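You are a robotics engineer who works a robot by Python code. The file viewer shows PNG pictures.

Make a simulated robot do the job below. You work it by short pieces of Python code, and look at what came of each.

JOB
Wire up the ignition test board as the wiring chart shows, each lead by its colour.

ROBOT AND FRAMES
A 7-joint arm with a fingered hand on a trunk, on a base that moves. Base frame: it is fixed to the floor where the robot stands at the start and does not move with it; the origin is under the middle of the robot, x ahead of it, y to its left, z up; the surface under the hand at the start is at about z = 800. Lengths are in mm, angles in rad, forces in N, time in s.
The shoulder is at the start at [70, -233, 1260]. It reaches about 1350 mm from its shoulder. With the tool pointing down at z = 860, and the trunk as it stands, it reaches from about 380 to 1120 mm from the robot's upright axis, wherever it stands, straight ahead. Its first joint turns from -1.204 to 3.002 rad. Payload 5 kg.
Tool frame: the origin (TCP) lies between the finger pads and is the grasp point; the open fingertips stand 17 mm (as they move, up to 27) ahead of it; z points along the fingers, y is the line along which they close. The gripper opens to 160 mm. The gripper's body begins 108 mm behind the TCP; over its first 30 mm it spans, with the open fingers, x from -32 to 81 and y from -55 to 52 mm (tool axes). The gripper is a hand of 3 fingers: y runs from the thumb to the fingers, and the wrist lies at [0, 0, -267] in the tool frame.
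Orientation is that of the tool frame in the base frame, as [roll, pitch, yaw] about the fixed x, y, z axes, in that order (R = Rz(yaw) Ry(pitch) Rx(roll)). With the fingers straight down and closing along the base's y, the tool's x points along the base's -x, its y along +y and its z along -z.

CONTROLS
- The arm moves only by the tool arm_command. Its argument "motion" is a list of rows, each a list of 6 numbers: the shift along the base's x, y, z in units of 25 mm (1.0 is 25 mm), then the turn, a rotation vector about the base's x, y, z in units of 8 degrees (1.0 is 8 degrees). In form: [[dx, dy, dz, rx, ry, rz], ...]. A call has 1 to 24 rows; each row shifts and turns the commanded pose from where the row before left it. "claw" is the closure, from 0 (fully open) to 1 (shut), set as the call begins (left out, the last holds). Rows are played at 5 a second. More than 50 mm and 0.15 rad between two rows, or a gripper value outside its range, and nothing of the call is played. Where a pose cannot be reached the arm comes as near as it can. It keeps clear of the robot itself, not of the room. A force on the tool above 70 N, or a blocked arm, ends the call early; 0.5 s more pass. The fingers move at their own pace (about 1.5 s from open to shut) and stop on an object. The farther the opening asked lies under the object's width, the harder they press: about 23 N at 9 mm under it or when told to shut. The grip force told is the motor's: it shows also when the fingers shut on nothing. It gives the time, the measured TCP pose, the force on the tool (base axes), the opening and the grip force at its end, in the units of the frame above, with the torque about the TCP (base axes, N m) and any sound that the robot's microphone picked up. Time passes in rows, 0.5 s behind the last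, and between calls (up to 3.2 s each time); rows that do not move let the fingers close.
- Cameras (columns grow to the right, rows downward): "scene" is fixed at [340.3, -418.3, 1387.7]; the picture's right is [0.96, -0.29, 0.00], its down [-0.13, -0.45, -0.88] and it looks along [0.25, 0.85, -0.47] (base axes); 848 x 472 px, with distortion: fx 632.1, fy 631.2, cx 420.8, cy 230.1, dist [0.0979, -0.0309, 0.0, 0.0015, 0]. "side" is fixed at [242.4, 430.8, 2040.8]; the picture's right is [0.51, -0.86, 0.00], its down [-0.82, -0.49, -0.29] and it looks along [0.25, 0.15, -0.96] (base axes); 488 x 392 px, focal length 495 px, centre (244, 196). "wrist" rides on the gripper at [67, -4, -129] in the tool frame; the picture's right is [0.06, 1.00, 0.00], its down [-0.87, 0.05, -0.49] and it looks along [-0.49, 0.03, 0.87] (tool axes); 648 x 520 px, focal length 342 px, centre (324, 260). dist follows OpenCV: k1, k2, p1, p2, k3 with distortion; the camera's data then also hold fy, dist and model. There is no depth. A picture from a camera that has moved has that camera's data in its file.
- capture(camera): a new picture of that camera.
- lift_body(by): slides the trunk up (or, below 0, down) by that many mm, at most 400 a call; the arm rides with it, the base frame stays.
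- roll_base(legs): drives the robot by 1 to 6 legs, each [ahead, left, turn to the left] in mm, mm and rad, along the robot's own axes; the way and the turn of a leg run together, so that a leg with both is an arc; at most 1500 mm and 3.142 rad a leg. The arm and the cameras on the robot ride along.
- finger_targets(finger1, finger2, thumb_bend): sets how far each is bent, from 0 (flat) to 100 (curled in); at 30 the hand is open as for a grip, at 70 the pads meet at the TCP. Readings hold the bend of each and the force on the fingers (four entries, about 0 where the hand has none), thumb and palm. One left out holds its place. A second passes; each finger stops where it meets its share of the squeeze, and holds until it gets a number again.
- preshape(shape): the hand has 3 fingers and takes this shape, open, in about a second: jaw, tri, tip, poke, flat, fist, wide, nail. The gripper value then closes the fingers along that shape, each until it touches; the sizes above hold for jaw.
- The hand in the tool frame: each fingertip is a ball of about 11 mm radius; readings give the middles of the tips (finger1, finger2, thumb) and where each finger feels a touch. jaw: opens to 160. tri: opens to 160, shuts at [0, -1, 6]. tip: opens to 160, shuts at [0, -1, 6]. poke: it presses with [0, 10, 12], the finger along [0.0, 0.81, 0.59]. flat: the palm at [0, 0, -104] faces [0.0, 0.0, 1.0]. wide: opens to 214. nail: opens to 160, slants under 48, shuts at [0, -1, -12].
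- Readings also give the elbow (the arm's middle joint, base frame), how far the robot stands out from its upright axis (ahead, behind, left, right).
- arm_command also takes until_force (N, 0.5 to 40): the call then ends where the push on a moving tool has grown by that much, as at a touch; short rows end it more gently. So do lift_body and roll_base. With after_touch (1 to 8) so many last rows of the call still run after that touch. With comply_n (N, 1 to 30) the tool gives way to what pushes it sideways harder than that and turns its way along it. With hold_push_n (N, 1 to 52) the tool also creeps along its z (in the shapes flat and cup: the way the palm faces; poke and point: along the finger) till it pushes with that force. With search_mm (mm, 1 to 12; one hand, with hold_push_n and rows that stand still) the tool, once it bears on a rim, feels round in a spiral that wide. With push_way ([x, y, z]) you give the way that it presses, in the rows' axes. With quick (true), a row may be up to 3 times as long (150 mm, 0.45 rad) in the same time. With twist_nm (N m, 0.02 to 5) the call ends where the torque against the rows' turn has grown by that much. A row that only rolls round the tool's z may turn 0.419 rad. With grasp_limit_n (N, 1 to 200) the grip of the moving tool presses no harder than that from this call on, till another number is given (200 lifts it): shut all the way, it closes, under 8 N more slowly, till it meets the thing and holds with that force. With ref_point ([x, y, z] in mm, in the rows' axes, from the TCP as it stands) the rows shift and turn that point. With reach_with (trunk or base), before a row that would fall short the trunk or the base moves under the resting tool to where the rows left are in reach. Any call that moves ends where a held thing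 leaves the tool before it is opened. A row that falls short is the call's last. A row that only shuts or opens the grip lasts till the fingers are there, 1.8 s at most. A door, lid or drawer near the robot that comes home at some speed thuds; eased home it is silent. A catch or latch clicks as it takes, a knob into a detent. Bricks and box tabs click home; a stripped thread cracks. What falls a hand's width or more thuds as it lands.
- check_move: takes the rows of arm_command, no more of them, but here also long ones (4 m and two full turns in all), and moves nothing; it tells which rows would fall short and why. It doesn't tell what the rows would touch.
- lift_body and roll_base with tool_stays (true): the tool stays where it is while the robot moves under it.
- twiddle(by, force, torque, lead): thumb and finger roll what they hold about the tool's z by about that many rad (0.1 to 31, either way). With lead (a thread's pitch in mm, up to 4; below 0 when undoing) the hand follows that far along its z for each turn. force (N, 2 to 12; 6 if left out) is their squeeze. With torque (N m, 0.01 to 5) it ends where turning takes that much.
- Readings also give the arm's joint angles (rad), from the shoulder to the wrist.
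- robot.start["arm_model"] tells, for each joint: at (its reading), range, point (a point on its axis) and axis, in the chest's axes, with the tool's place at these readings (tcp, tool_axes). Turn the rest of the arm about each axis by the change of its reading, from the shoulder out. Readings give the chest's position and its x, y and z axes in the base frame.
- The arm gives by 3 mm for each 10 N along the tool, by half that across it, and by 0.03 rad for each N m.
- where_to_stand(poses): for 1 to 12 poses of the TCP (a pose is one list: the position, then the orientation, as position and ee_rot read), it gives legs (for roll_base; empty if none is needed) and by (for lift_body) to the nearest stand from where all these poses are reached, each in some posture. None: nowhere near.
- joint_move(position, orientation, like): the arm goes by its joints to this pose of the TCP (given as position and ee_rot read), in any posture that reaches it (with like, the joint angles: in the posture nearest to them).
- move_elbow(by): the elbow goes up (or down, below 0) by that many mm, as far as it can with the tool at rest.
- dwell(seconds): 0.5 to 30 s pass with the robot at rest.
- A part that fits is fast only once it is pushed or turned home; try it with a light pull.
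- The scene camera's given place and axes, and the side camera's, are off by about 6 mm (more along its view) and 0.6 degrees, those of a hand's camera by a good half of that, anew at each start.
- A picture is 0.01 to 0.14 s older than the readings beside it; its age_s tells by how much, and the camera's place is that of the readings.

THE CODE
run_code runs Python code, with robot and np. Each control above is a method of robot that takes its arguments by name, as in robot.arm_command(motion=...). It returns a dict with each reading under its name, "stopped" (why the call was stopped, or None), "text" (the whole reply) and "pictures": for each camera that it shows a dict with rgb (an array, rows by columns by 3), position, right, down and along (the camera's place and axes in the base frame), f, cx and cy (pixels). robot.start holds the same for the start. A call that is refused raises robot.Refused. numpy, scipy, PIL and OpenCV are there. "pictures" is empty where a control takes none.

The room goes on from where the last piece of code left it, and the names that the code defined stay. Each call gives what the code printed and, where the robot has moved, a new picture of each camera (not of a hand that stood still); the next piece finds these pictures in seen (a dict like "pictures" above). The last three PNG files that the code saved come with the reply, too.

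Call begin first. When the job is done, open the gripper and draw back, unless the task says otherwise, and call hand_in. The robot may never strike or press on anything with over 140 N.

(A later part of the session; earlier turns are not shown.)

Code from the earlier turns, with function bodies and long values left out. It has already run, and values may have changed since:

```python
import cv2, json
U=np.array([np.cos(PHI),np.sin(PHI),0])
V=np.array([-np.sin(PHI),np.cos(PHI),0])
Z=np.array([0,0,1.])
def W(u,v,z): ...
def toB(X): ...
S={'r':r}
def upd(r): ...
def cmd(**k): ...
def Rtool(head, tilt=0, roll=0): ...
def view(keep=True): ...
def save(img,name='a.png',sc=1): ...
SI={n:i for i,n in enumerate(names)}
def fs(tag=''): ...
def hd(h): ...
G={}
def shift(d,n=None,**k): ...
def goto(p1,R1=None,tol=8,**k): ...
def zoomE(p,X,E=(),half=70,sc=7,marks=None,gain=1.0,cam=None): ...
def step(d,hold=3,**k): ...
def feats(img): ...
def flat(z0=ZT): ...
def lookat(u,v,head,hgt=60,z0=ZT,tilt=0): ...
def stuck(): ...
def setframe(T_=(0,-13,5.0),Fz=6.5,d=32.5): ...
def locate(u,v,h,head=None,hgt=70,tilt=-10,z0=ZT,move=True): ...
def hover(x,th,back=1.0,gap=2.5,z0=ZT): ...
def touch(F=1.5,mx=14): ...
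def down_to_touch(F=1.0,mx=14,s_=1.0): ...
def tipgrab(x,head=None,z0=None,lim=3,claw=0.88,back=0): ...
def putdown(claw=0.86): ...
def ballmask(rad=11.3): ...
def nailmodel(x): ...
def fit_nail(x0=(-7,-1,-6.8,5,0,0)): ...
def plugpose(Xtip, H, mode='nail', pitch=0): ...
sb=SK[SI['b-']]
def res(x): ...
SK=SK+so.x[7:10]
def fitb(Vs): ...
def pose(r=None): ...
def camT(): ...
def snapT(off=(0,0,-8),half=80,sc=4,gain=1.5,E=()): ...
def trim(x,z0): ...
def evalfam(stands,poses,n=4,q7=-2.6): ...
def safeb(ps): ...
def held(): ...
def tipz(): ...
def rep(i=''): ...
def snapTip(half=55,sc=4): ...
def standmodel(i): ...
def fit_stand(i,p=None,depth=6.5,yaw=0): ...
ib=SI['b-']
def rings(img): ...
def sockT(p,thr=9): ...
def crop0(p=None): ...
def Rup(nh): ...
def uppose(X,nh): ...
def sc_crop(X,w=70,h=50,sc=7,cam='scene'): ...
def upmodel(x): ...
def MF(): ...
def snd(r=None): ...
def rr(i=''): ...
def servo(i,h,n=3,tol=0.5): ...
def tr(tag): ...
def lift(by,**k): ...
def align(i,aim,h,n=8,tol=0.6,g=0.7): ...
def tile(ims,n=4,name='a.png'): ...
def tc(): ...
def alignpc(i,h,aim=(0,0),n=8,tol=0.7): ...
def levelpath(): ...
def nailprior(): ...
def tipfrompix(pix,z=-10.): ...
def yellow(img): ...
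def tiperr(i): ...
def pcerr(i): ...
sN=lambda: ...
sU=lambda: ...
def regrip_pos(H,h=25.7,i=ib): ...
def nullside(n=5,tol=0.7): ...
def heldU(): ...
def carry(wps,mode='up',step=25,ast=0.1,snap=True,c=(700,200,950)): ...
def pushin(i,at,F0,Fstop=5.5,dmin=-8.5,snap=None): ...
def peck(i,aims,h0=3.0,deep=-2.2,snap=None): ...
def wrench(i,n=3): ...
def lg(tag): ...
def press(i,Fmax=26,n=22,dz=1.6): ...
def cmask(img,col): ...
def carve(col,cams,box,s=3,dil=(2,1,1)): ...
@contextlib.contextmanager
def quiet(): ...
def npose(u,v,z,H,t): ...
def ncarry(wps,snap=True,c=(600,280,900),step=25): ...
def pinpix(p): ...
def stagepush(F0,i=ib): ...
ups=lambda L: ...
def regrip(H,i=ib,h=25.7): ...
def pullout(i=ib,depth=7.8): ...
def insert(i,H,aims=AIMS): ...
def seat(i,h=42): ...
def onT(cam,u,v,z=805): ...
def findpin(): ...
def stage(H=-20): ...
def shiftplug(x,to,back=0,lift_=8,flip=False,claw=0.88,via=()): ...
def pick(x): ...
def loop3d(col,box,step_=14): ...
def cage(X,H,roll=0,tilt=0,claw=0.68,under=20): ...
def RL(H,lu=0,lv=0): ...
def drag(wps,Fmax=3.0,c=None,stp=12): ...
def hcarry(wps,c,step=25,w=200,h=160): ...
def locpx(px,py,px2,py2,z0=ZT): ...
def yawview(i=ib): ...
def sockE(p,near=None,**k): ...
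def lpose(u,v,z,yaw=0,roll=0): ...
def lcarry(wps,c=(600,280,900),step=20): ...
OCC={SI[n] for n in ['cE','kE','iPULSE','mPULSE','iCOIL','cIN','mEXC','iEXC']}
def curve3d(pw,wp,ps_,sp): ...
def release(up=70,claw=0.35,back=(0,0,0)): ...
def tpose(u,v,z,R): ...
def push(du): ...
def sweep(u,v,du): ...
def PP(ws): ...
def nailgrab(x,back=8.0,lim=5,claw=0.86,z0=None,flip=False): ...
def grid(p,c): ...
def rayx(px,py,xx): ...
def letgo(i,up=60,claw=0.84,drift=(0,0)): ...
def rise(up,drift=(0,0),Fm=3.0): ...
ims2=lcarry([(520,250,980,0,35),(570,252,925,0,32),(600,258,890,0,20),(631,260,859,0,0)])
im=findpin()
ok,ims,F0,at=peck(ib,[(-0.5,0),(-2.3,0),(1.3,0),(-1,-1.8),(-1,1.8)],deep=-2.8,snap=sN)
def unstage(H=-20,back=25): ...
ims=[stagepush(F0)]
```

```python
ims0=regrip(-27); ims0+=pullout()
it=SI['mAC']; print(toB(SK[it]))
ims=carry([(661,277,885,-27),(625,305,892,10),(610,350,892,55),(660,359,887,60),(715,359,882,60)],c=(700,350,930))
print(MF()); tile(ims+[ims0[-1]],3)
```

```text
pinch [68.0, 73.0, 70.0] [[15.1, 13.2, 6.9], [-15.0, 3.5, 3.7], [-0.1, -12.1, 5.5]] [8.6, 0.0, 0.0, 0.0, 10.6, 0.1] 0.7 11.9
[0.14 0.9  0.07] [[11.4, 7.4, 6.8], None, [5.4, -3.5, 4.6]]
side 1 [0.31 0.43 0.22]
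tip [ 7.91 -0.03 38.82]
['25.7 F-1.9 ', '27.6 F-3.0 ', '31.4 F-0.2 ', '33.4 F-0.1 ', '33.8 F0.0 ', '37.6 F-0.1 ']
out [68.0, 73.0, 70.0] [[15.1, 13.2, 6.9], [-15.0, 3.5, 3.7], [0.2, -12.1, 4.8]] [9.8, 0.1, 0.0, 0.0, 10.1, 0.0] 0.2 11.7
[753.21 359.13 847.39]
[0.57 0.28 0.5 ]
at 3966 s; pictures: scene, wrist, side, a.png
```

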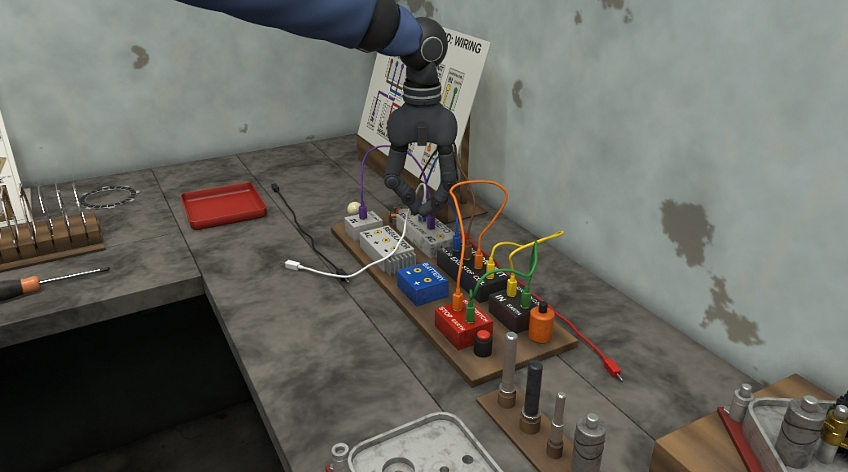

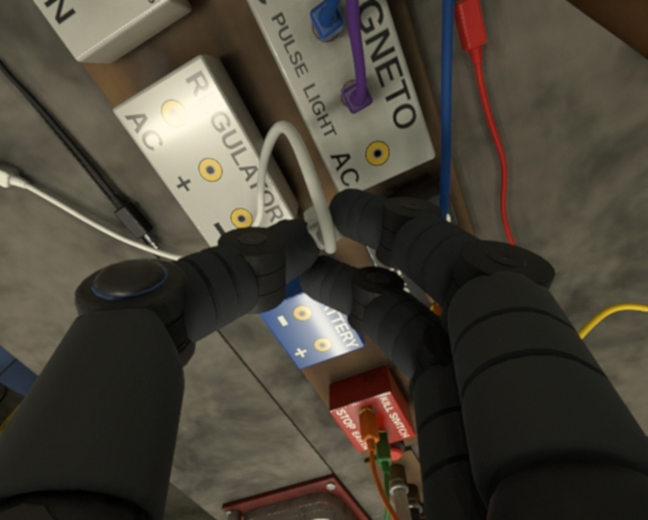

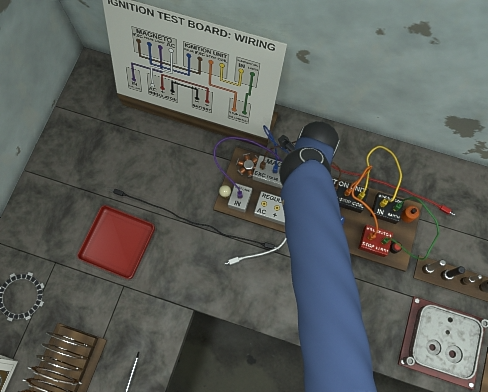

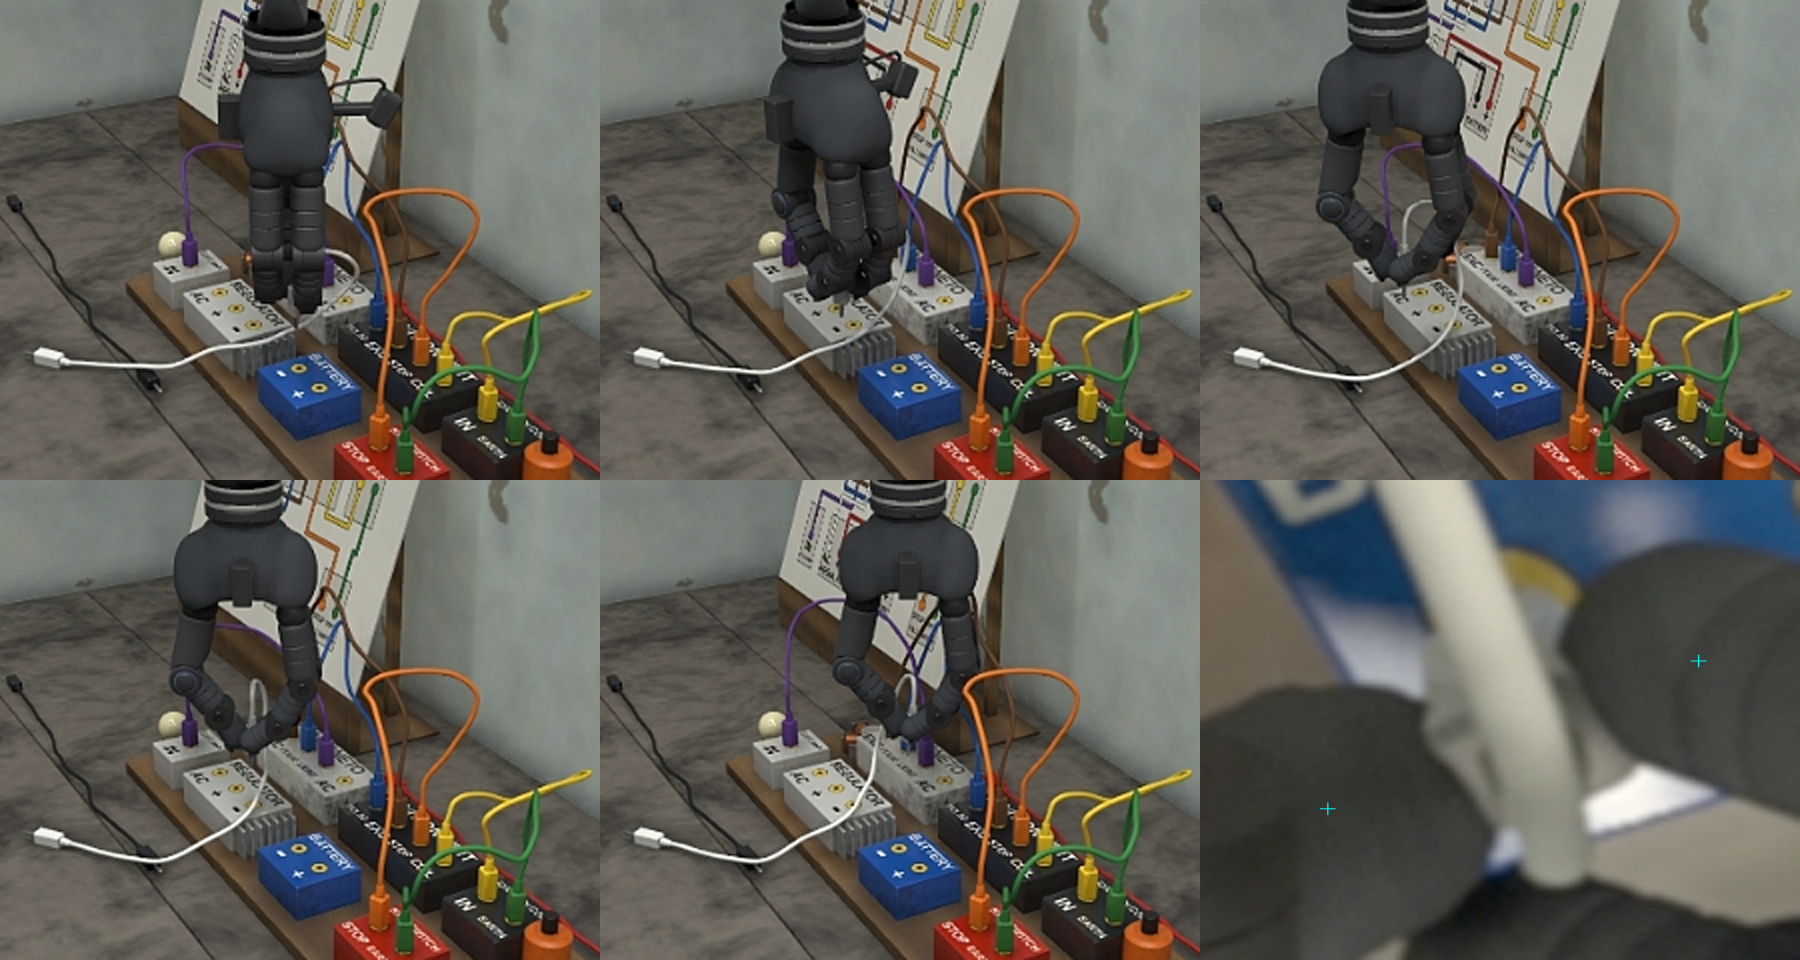

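```python
ok,ims=insert(it,62); print(MF())
tile(ims[-3:]+[sc_crop(SK[it]+Z*20,45,45,6)],4)
```

```text
aim (0, 0) at [0.1 0.  3.6]: [ 0.7 -0.2  1.8] F0.4 [-0.2  0.1  1.7] F0.8 [-0.4 -0.2 -0.9] F0.2 [-1.   0.  -0.9] F0.8 [-0.6  0.4 -1.2] F2.0 [-0.4  0.3 -1.5] F3.8
aim (1.8, 0) at [ 1.6 -0.1  2.3]: [2.1 0.3 1.8] F-0.0 [2.3 0.1 1.1] F0.3 [ 2.  -0.7 -0.8] F0.5 [ 1.9 -1.  -1.2] F1.5 [ 2.1 -0.7 -2.3] F1.5
True [ 2.07 -0.7 ]
[ 1.5 -0.2 -3.3] F[0.3 0.5 0.8] 
[ 1.4 -0.5 -3.6] F[0.1 0.6 2. ] 
[ 1.2  0.1 -4.4] F[0.5 0.5 4. ] 
[ 1.3 -0.2 -4.5] F[0.3 0.2 4.4] 
[ 1.8 -0.2 -4.3] F[0.4 1.  5.9] 
[ 1.   0.1 -5.3] F[0.8 1.  6.9] 
[0.67 1.02 7.03]
at 3989 s; pictures: scene, wrist, side, a.png
```

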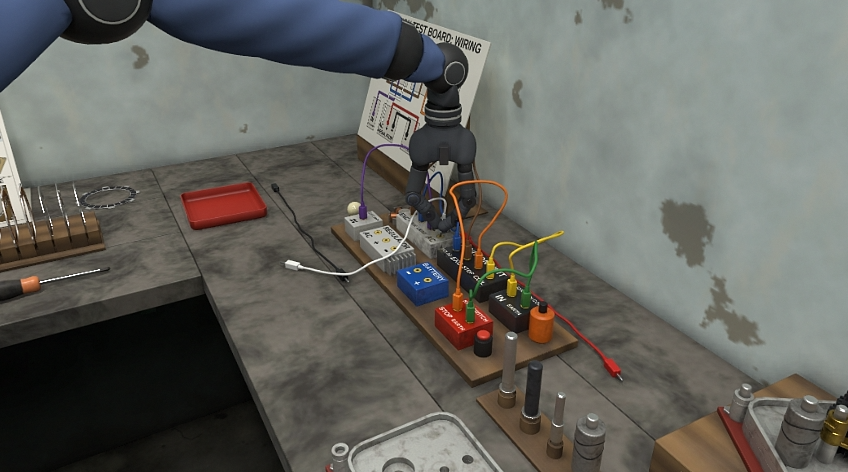

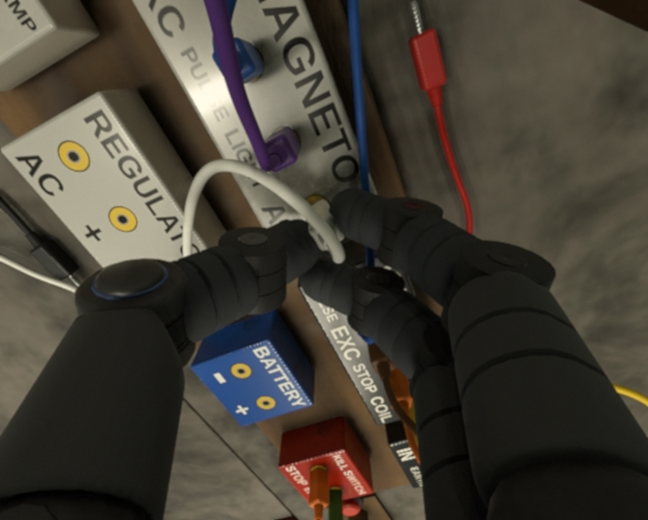

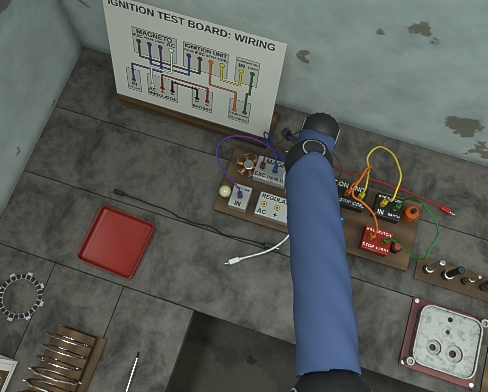

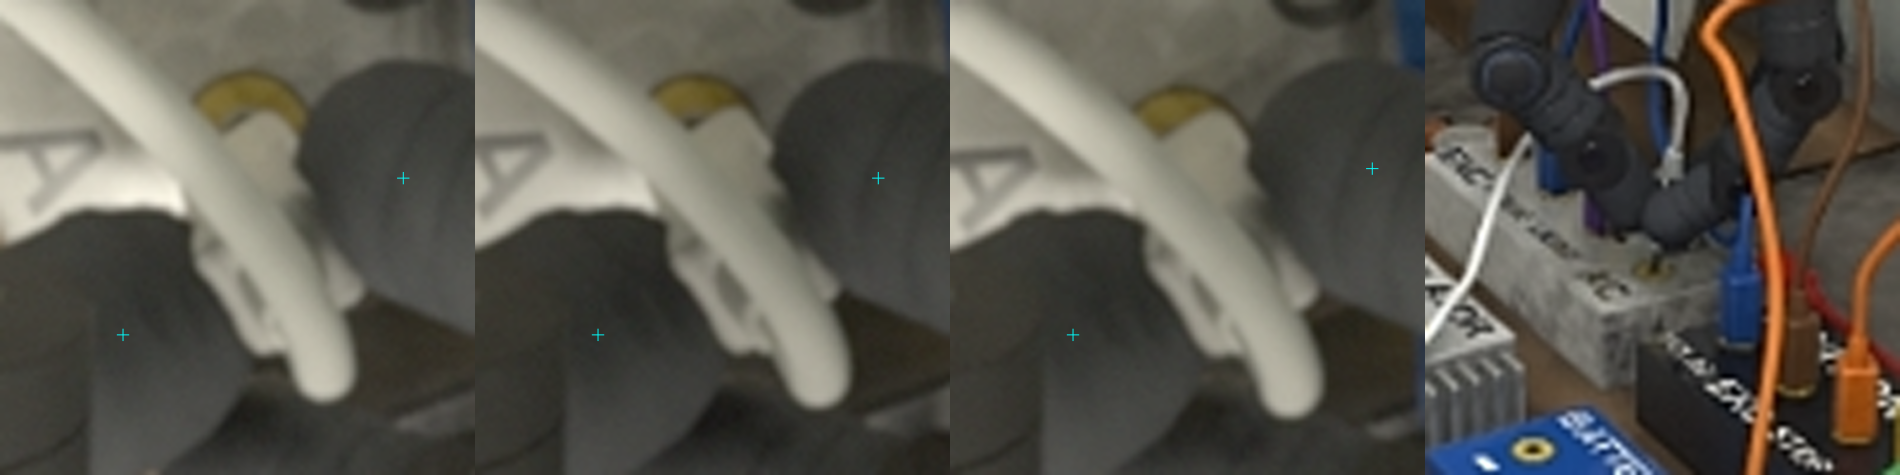

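```python
S['freeze']=S['e'].copy(); ims=[]
for k in range(5):
    F=MF(); step(-U*0.6+V*0.2+Z*(-0.7 if F[2]<6 else 0.2),3); d=tiperr(it)[0]; print(toB(d).round(1),MF().round(1),snd())
    if d[2]<-7: break
tile([sU(),sc_crop(SK[it]+Z*20,30,30,8)],2)
```

```text
[ 1.   0.1 -5.4] [0.7 0.9 7.1] []
[-1.  2. -4.] [2.  0.2 5.2] []
[-2.4  1.7 -6.2] [2.2 0.2 4.2] []
[-3.1  1.4 -8. ] [3.2 0.4 3.9] []
at 3993 s; pictures: scene, wrist, side, a.png
```

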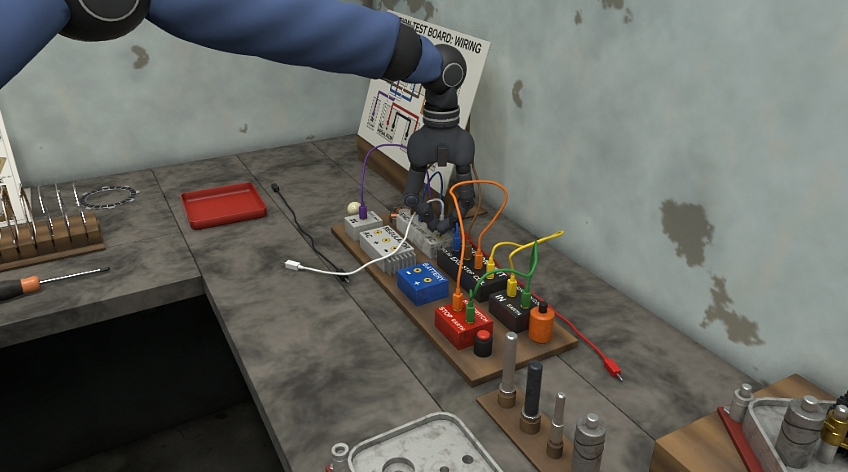

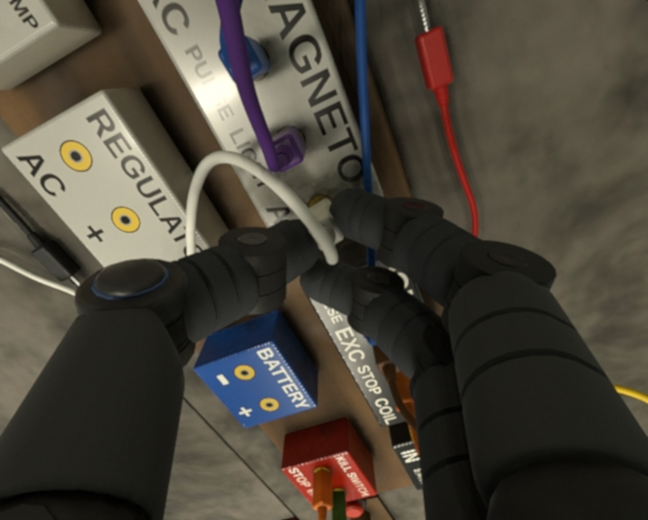

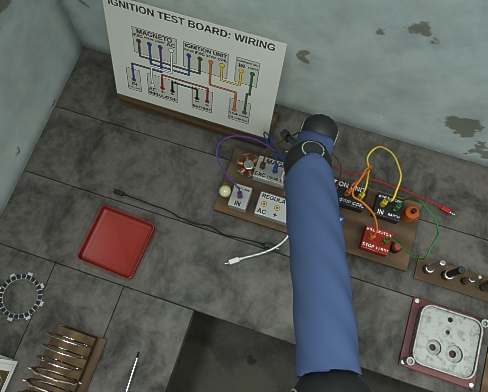

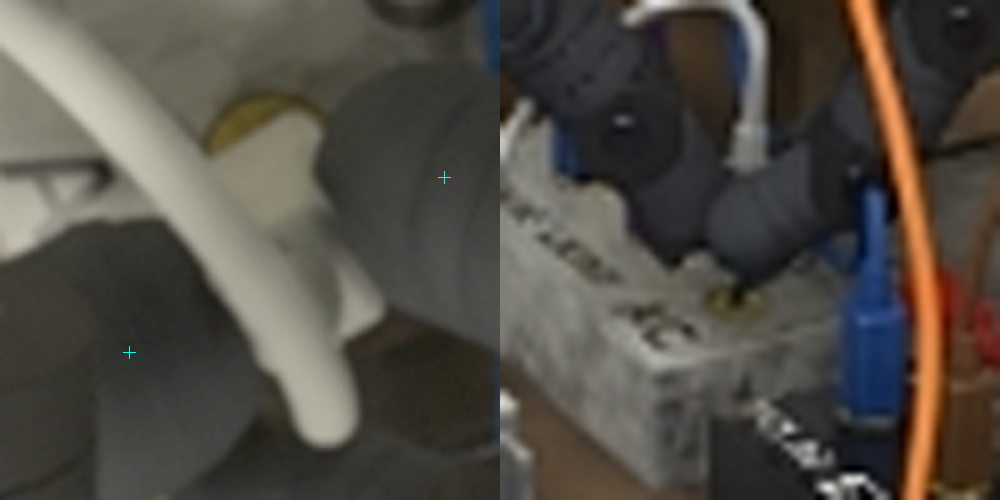

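```python
step(U*1.5-V*0.5,2); print(MF())
got,ims=seat(it); print(got)
tile(ims+[sc_crop(SK[it]+Z*20,45,45,6)],4)
```

```text
[1.19 0.57 4.15]
shut [71.0, 72.0, 70.0] [[15.2, 7.9, 6.8], [-15.1, 3.7, 5.6], [-0.2, -9.1, 5.2]] [5.3, 0.1, 0.1, 0.0, 7.3, 0.0] 0.1 10.7
0 [-0.3  1.9 41.8] [1.1 0.4 2.9] [-40. -15. -20.] 7.7 8.6  []
1 [-1.   3.3 40.9] [0.9 0.3 5.7] [ 18. -36.  23.] 7.8 9.1  []
2 [-1.4  3.8 40.5] [1.6 0.8 7.9] [ 15. -13. -12.] 10.3 10.0  []
3 [-1.   3.2 39.5] [1.9 1.2 9. ] [-15. -36.  14.] 11.7 10.6  []
4 [ 0.   3.6 39. ] [ 1.4  1.  10.6] [-26. -62.  18.] 11.6 10.9  []
5 [-2.5  4.2 37.4] [ 3.3  1.3 10.1] [17. -2. -1.] 14.7 10.5  []
6 [-2.7  4.  35.6] [2.6 2.  8. ] [-13. -48. -22.] 14.3 10.5  []
7 [-3.3  5.1 34. ] [4.  2.1 9.6] [  7. -31. -29.] 15.7 10.0  ['heard: snap']
True
at 4017 s; pictures: scene, wrist, side, a.png
```

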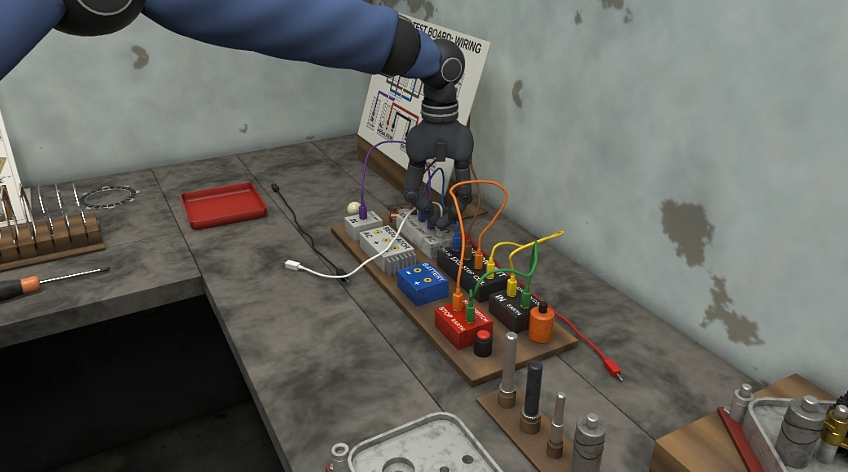

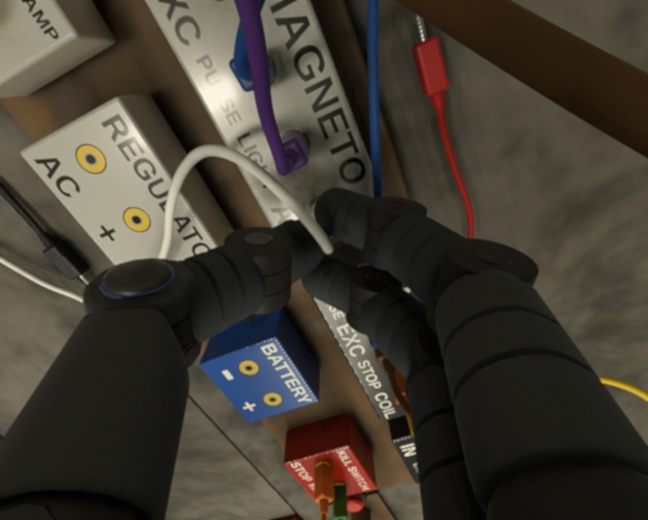

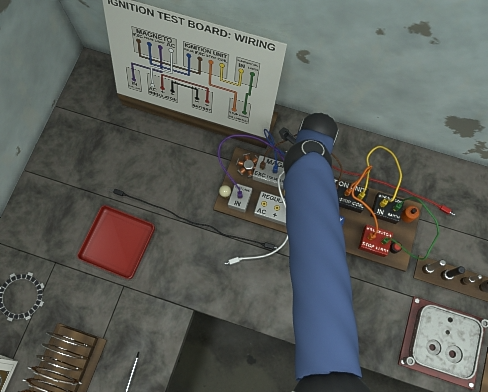

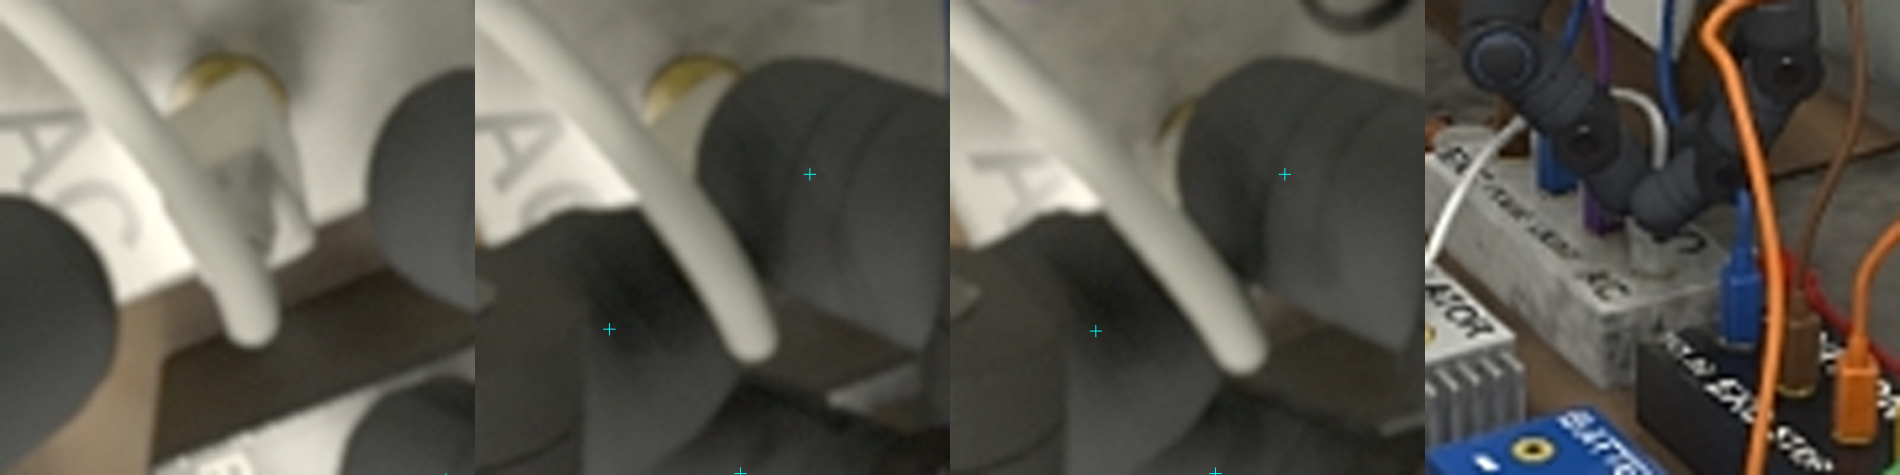

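```python
ok=letgo(it,40,drift=(0,-4)); OCC.add(it); S['freeze']=None
ims=[sc_crop(W(740,360,950),110,100,3)]
if ok: ok=rise(27,(-45,-20)); ims.append(sc_crop(W(740,360,950),110,100,3))
if ok: ok=rise(27,(-60,-10)); ims.append(sc_crop(W(740,360,950),110,100,3))
tile(ims,3)
```

```text
last [-3.2  5.3 33.5] [ 3.7  1.8 13. ] []
hooked [747. 353. 934.] [-1.9 -0.  -4.8]
at 4026 s; pictures: scene, wrist, side, a.png
```

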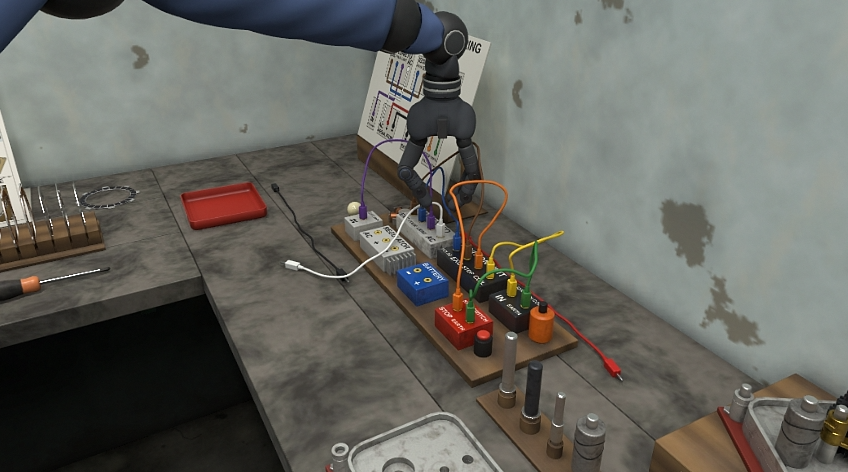

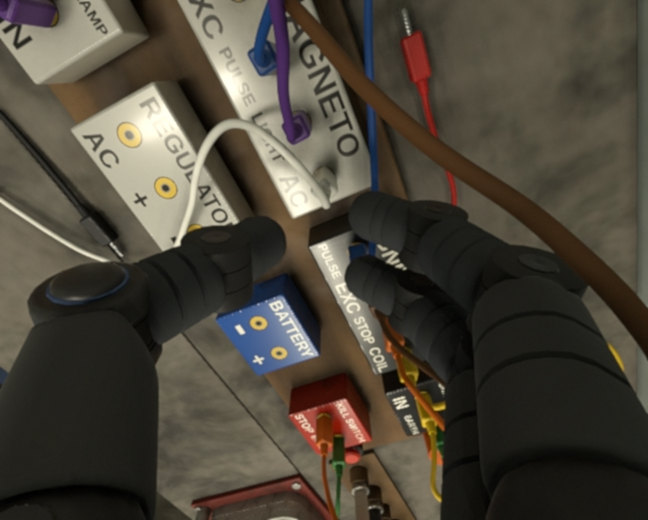

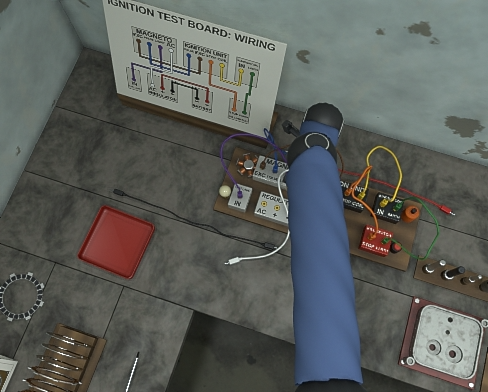

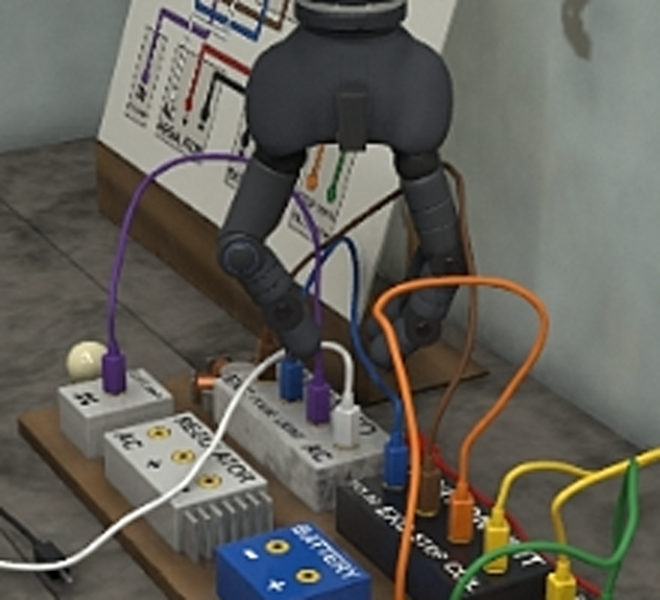

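```python
ims=[]
for d in [(-15,-10,3),(-20,-10,4),(-25,-5,6),(-30,0,6),(-40,5,10),(-40,15,20)]:
    step(W(*d),2); print(toB(pose()[0]).round(),MF().round(1)); ims.append(sc_crop(W(720,360,950),120,100,3))
    if np.linalg.norm(MF())>3.5: break
tile(ims,3)
```

```text
[733. 342. 926.] [-0.  -0.4 -0.1]
[711. 331. 930.] [-0.3 -0.4  0.1]
[685. 323. 936.] [-0.1 -0.1 -0.1]
[656. 327. 944.] [-0.7 -0.1  0.1]
[617. 331. 954.] [-0.4 -0.2 -0.1]
[578. 347. 974.] [-0.7 -0.2  0.4]
at 4033 s; pictures: scene, wrist, side, a.png
```

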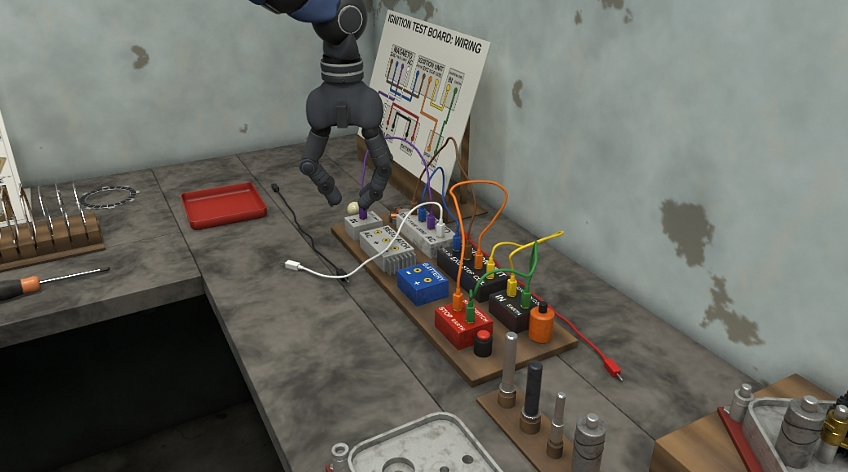

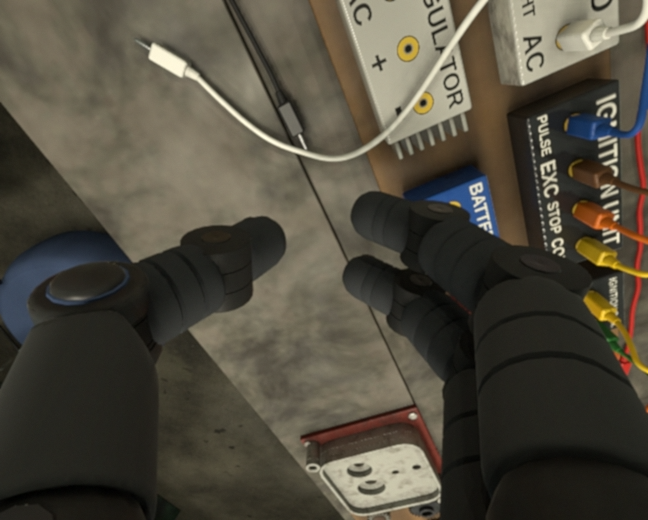

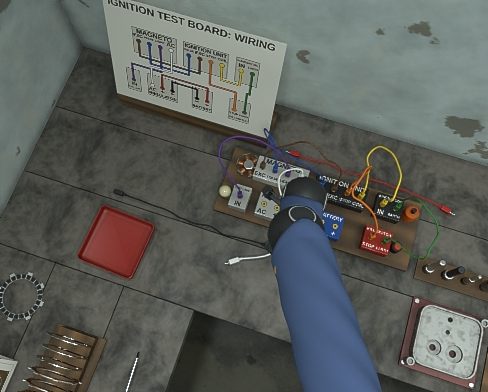

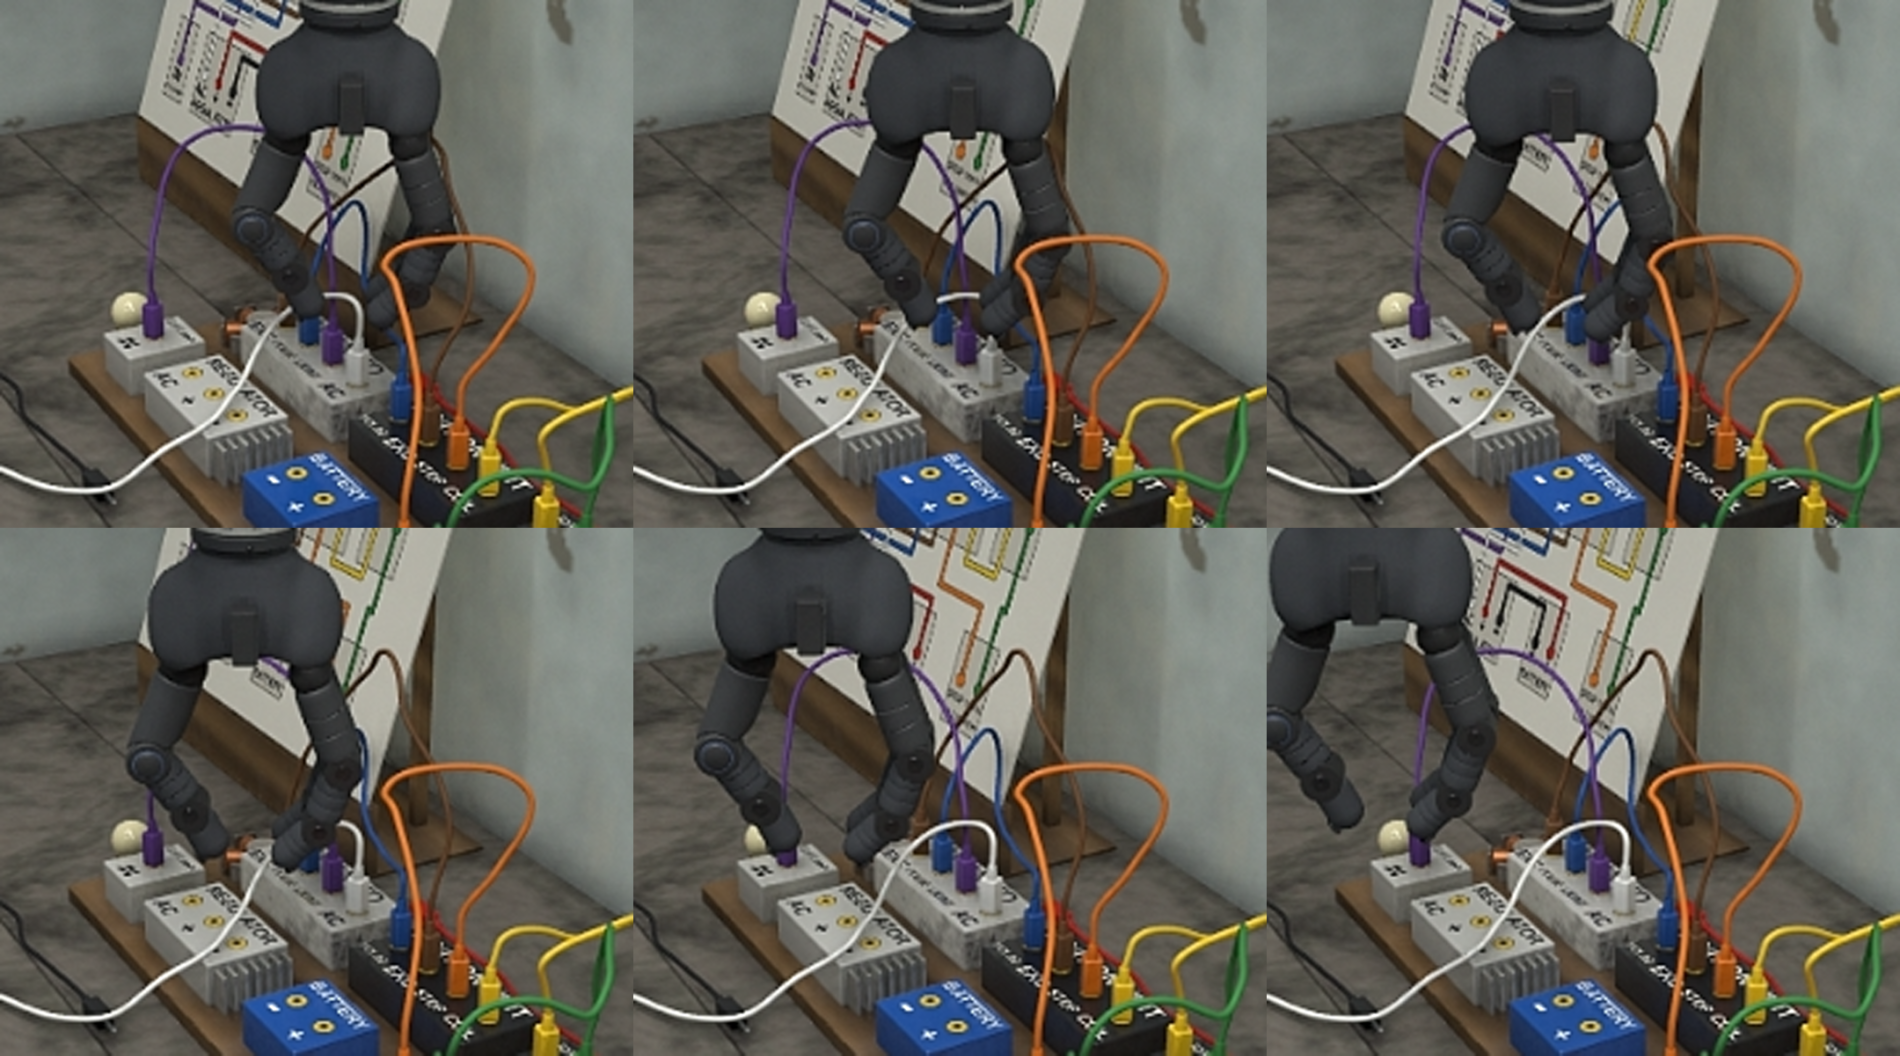

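```python
goto(W(500,400,950),Rtool(0,0)); goto(W(490,450,920),Rtool(-70,0))
x,im=locate(508,462,120,hgt=60); save(im,'a.png')
```

```text
plug [507.32 457.35 125.19] 1.0 0.0
at 4039 s; pictures: scene, wrist, side, a.png
```

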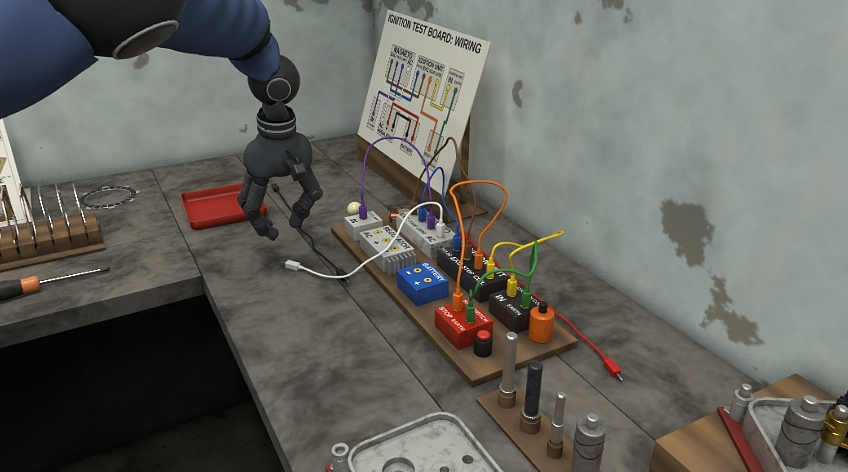

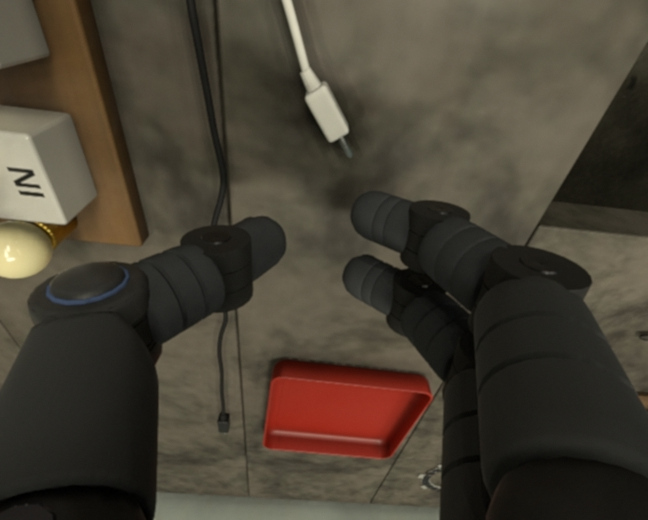

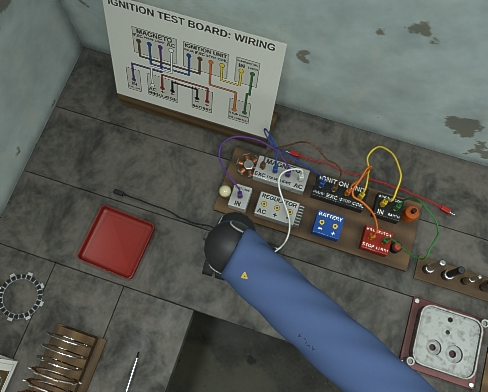

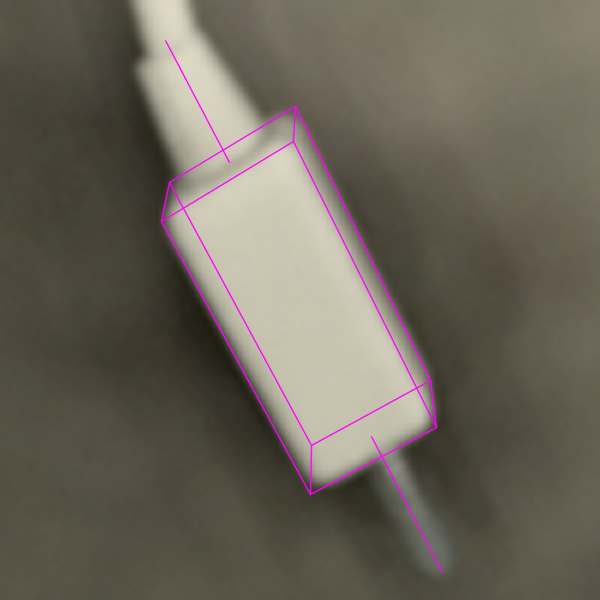

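```python
ims=shiftplug(x,(468,395,168),back=-2,claw=0.88,via=[(488,435,140)])
x,im=locate(468,395,168,hgt=60); tile(ims[-2:]+[im],3)
```

```text
shifted True
plug [468.58 395.95 150.67] 0.98 0.02
at 4069 s; pictures: scene, wrist, side, a.png
```

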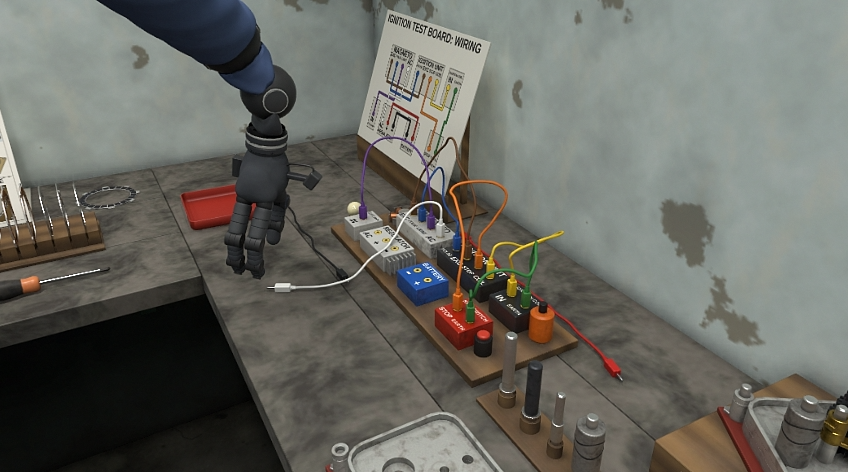

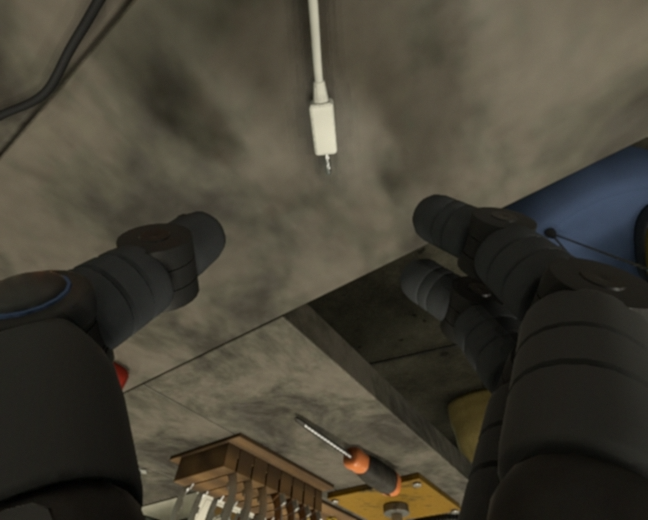

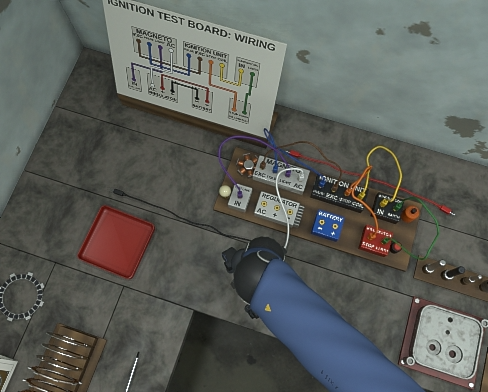

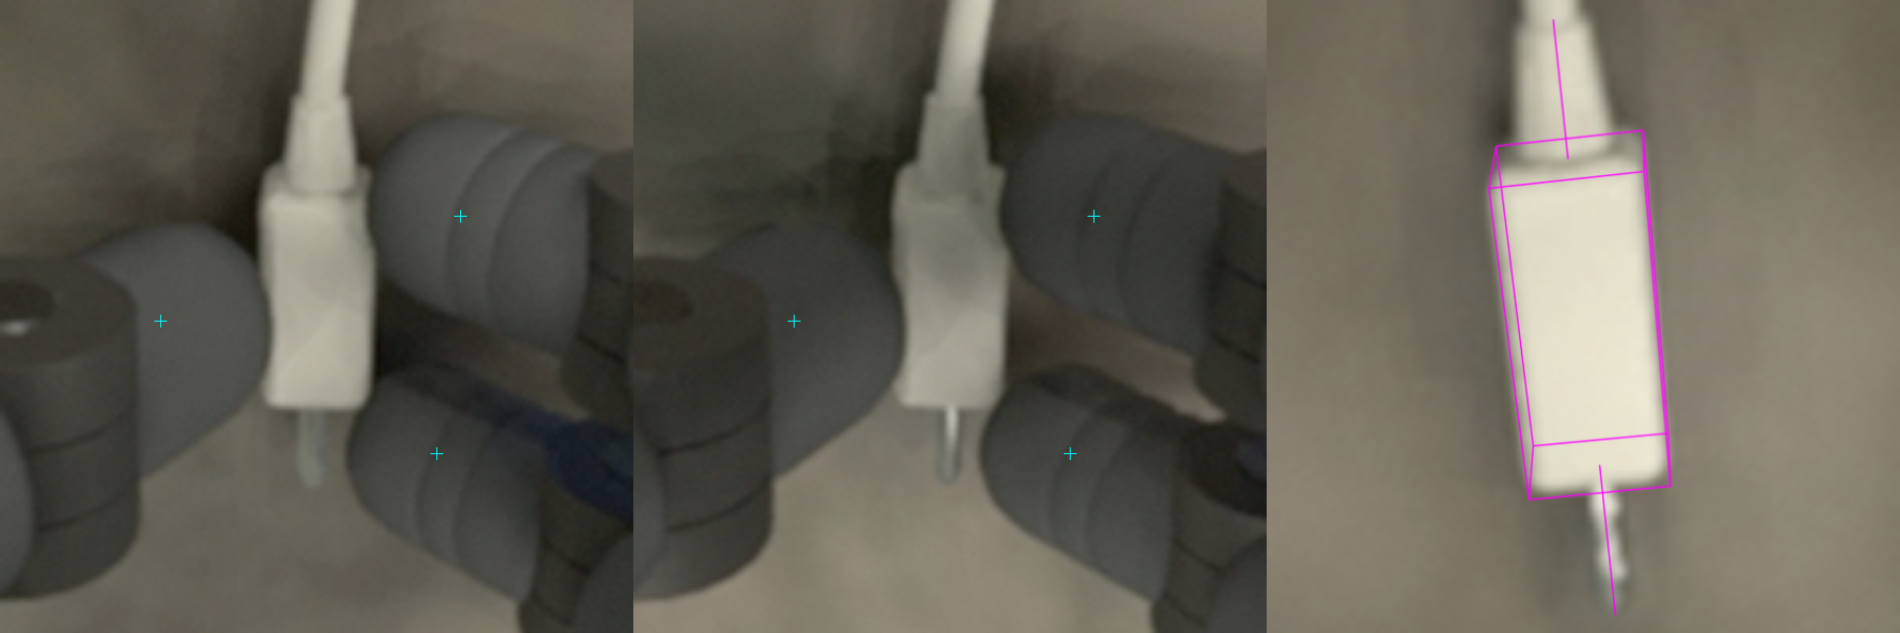

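```python
ims=nailgrab(x); print(G['c'],G['tip']); assert held(); nailprior()
ims=[cv2.resize(ims[-1],(600,480))]+ncarry([(455,350,880,-10,10),(455,300,930,0,35),(465,260,950,5,62)],c=(620,340,900))
ims+=lcarry([(500,240,945,0,15)],c=(620,340,900)); print(MF())
tile(ims,3)
```

```text
trim [468.16 394.8  150.88] [-0.4 -1.1  0.2] 0.95 0.01
touch 8 [474.77 391.34 799.3 ] err [0.5 0.1 0. ] [-0.41, 0.59, 1.43] [None, None, [0.1, -23.2, -0.7]]
 [74.0, 73.0, 59.0] [[14.8, 11.7, -11.8], [-15.0, 14.6, -12.7], [-0.2, -16.3, -13.9]] [1.8, 3.7, 0.0, 0.1, 5.0, 0.0] 7.5 5.6
[[14.7, 5.7, -6.6], [-15.2, 9.1, -8.7], [-1.1, -6.4, -11.0]]
 [73.0, 73.0, 59.0] [[16.0, 12.3, -11.4], [-15.0, 14.6, -12.7], [0.1, -15.4, -14.3]] [1.0, 2.1, 0.1, 0.0, 3.7, 0.0] 7.0 5.1
[[12.4, 4.2, -7.4], [-13.6, 4.7, -12.1], [-1.7, -5.3, -13.3]] None
in hand [-8.82 -0.6  -7.07  4.67 -0.62  4.23] tip [-35.23  -2.73  -7.51] 0.95 0.06
[-8.82 -0.6  -7.07] [-35.23  -2.73  -7.51]
[-0.96  0.31  0.1 ]
at 4099 s; pictures: scene, wrist, side, a.png
```

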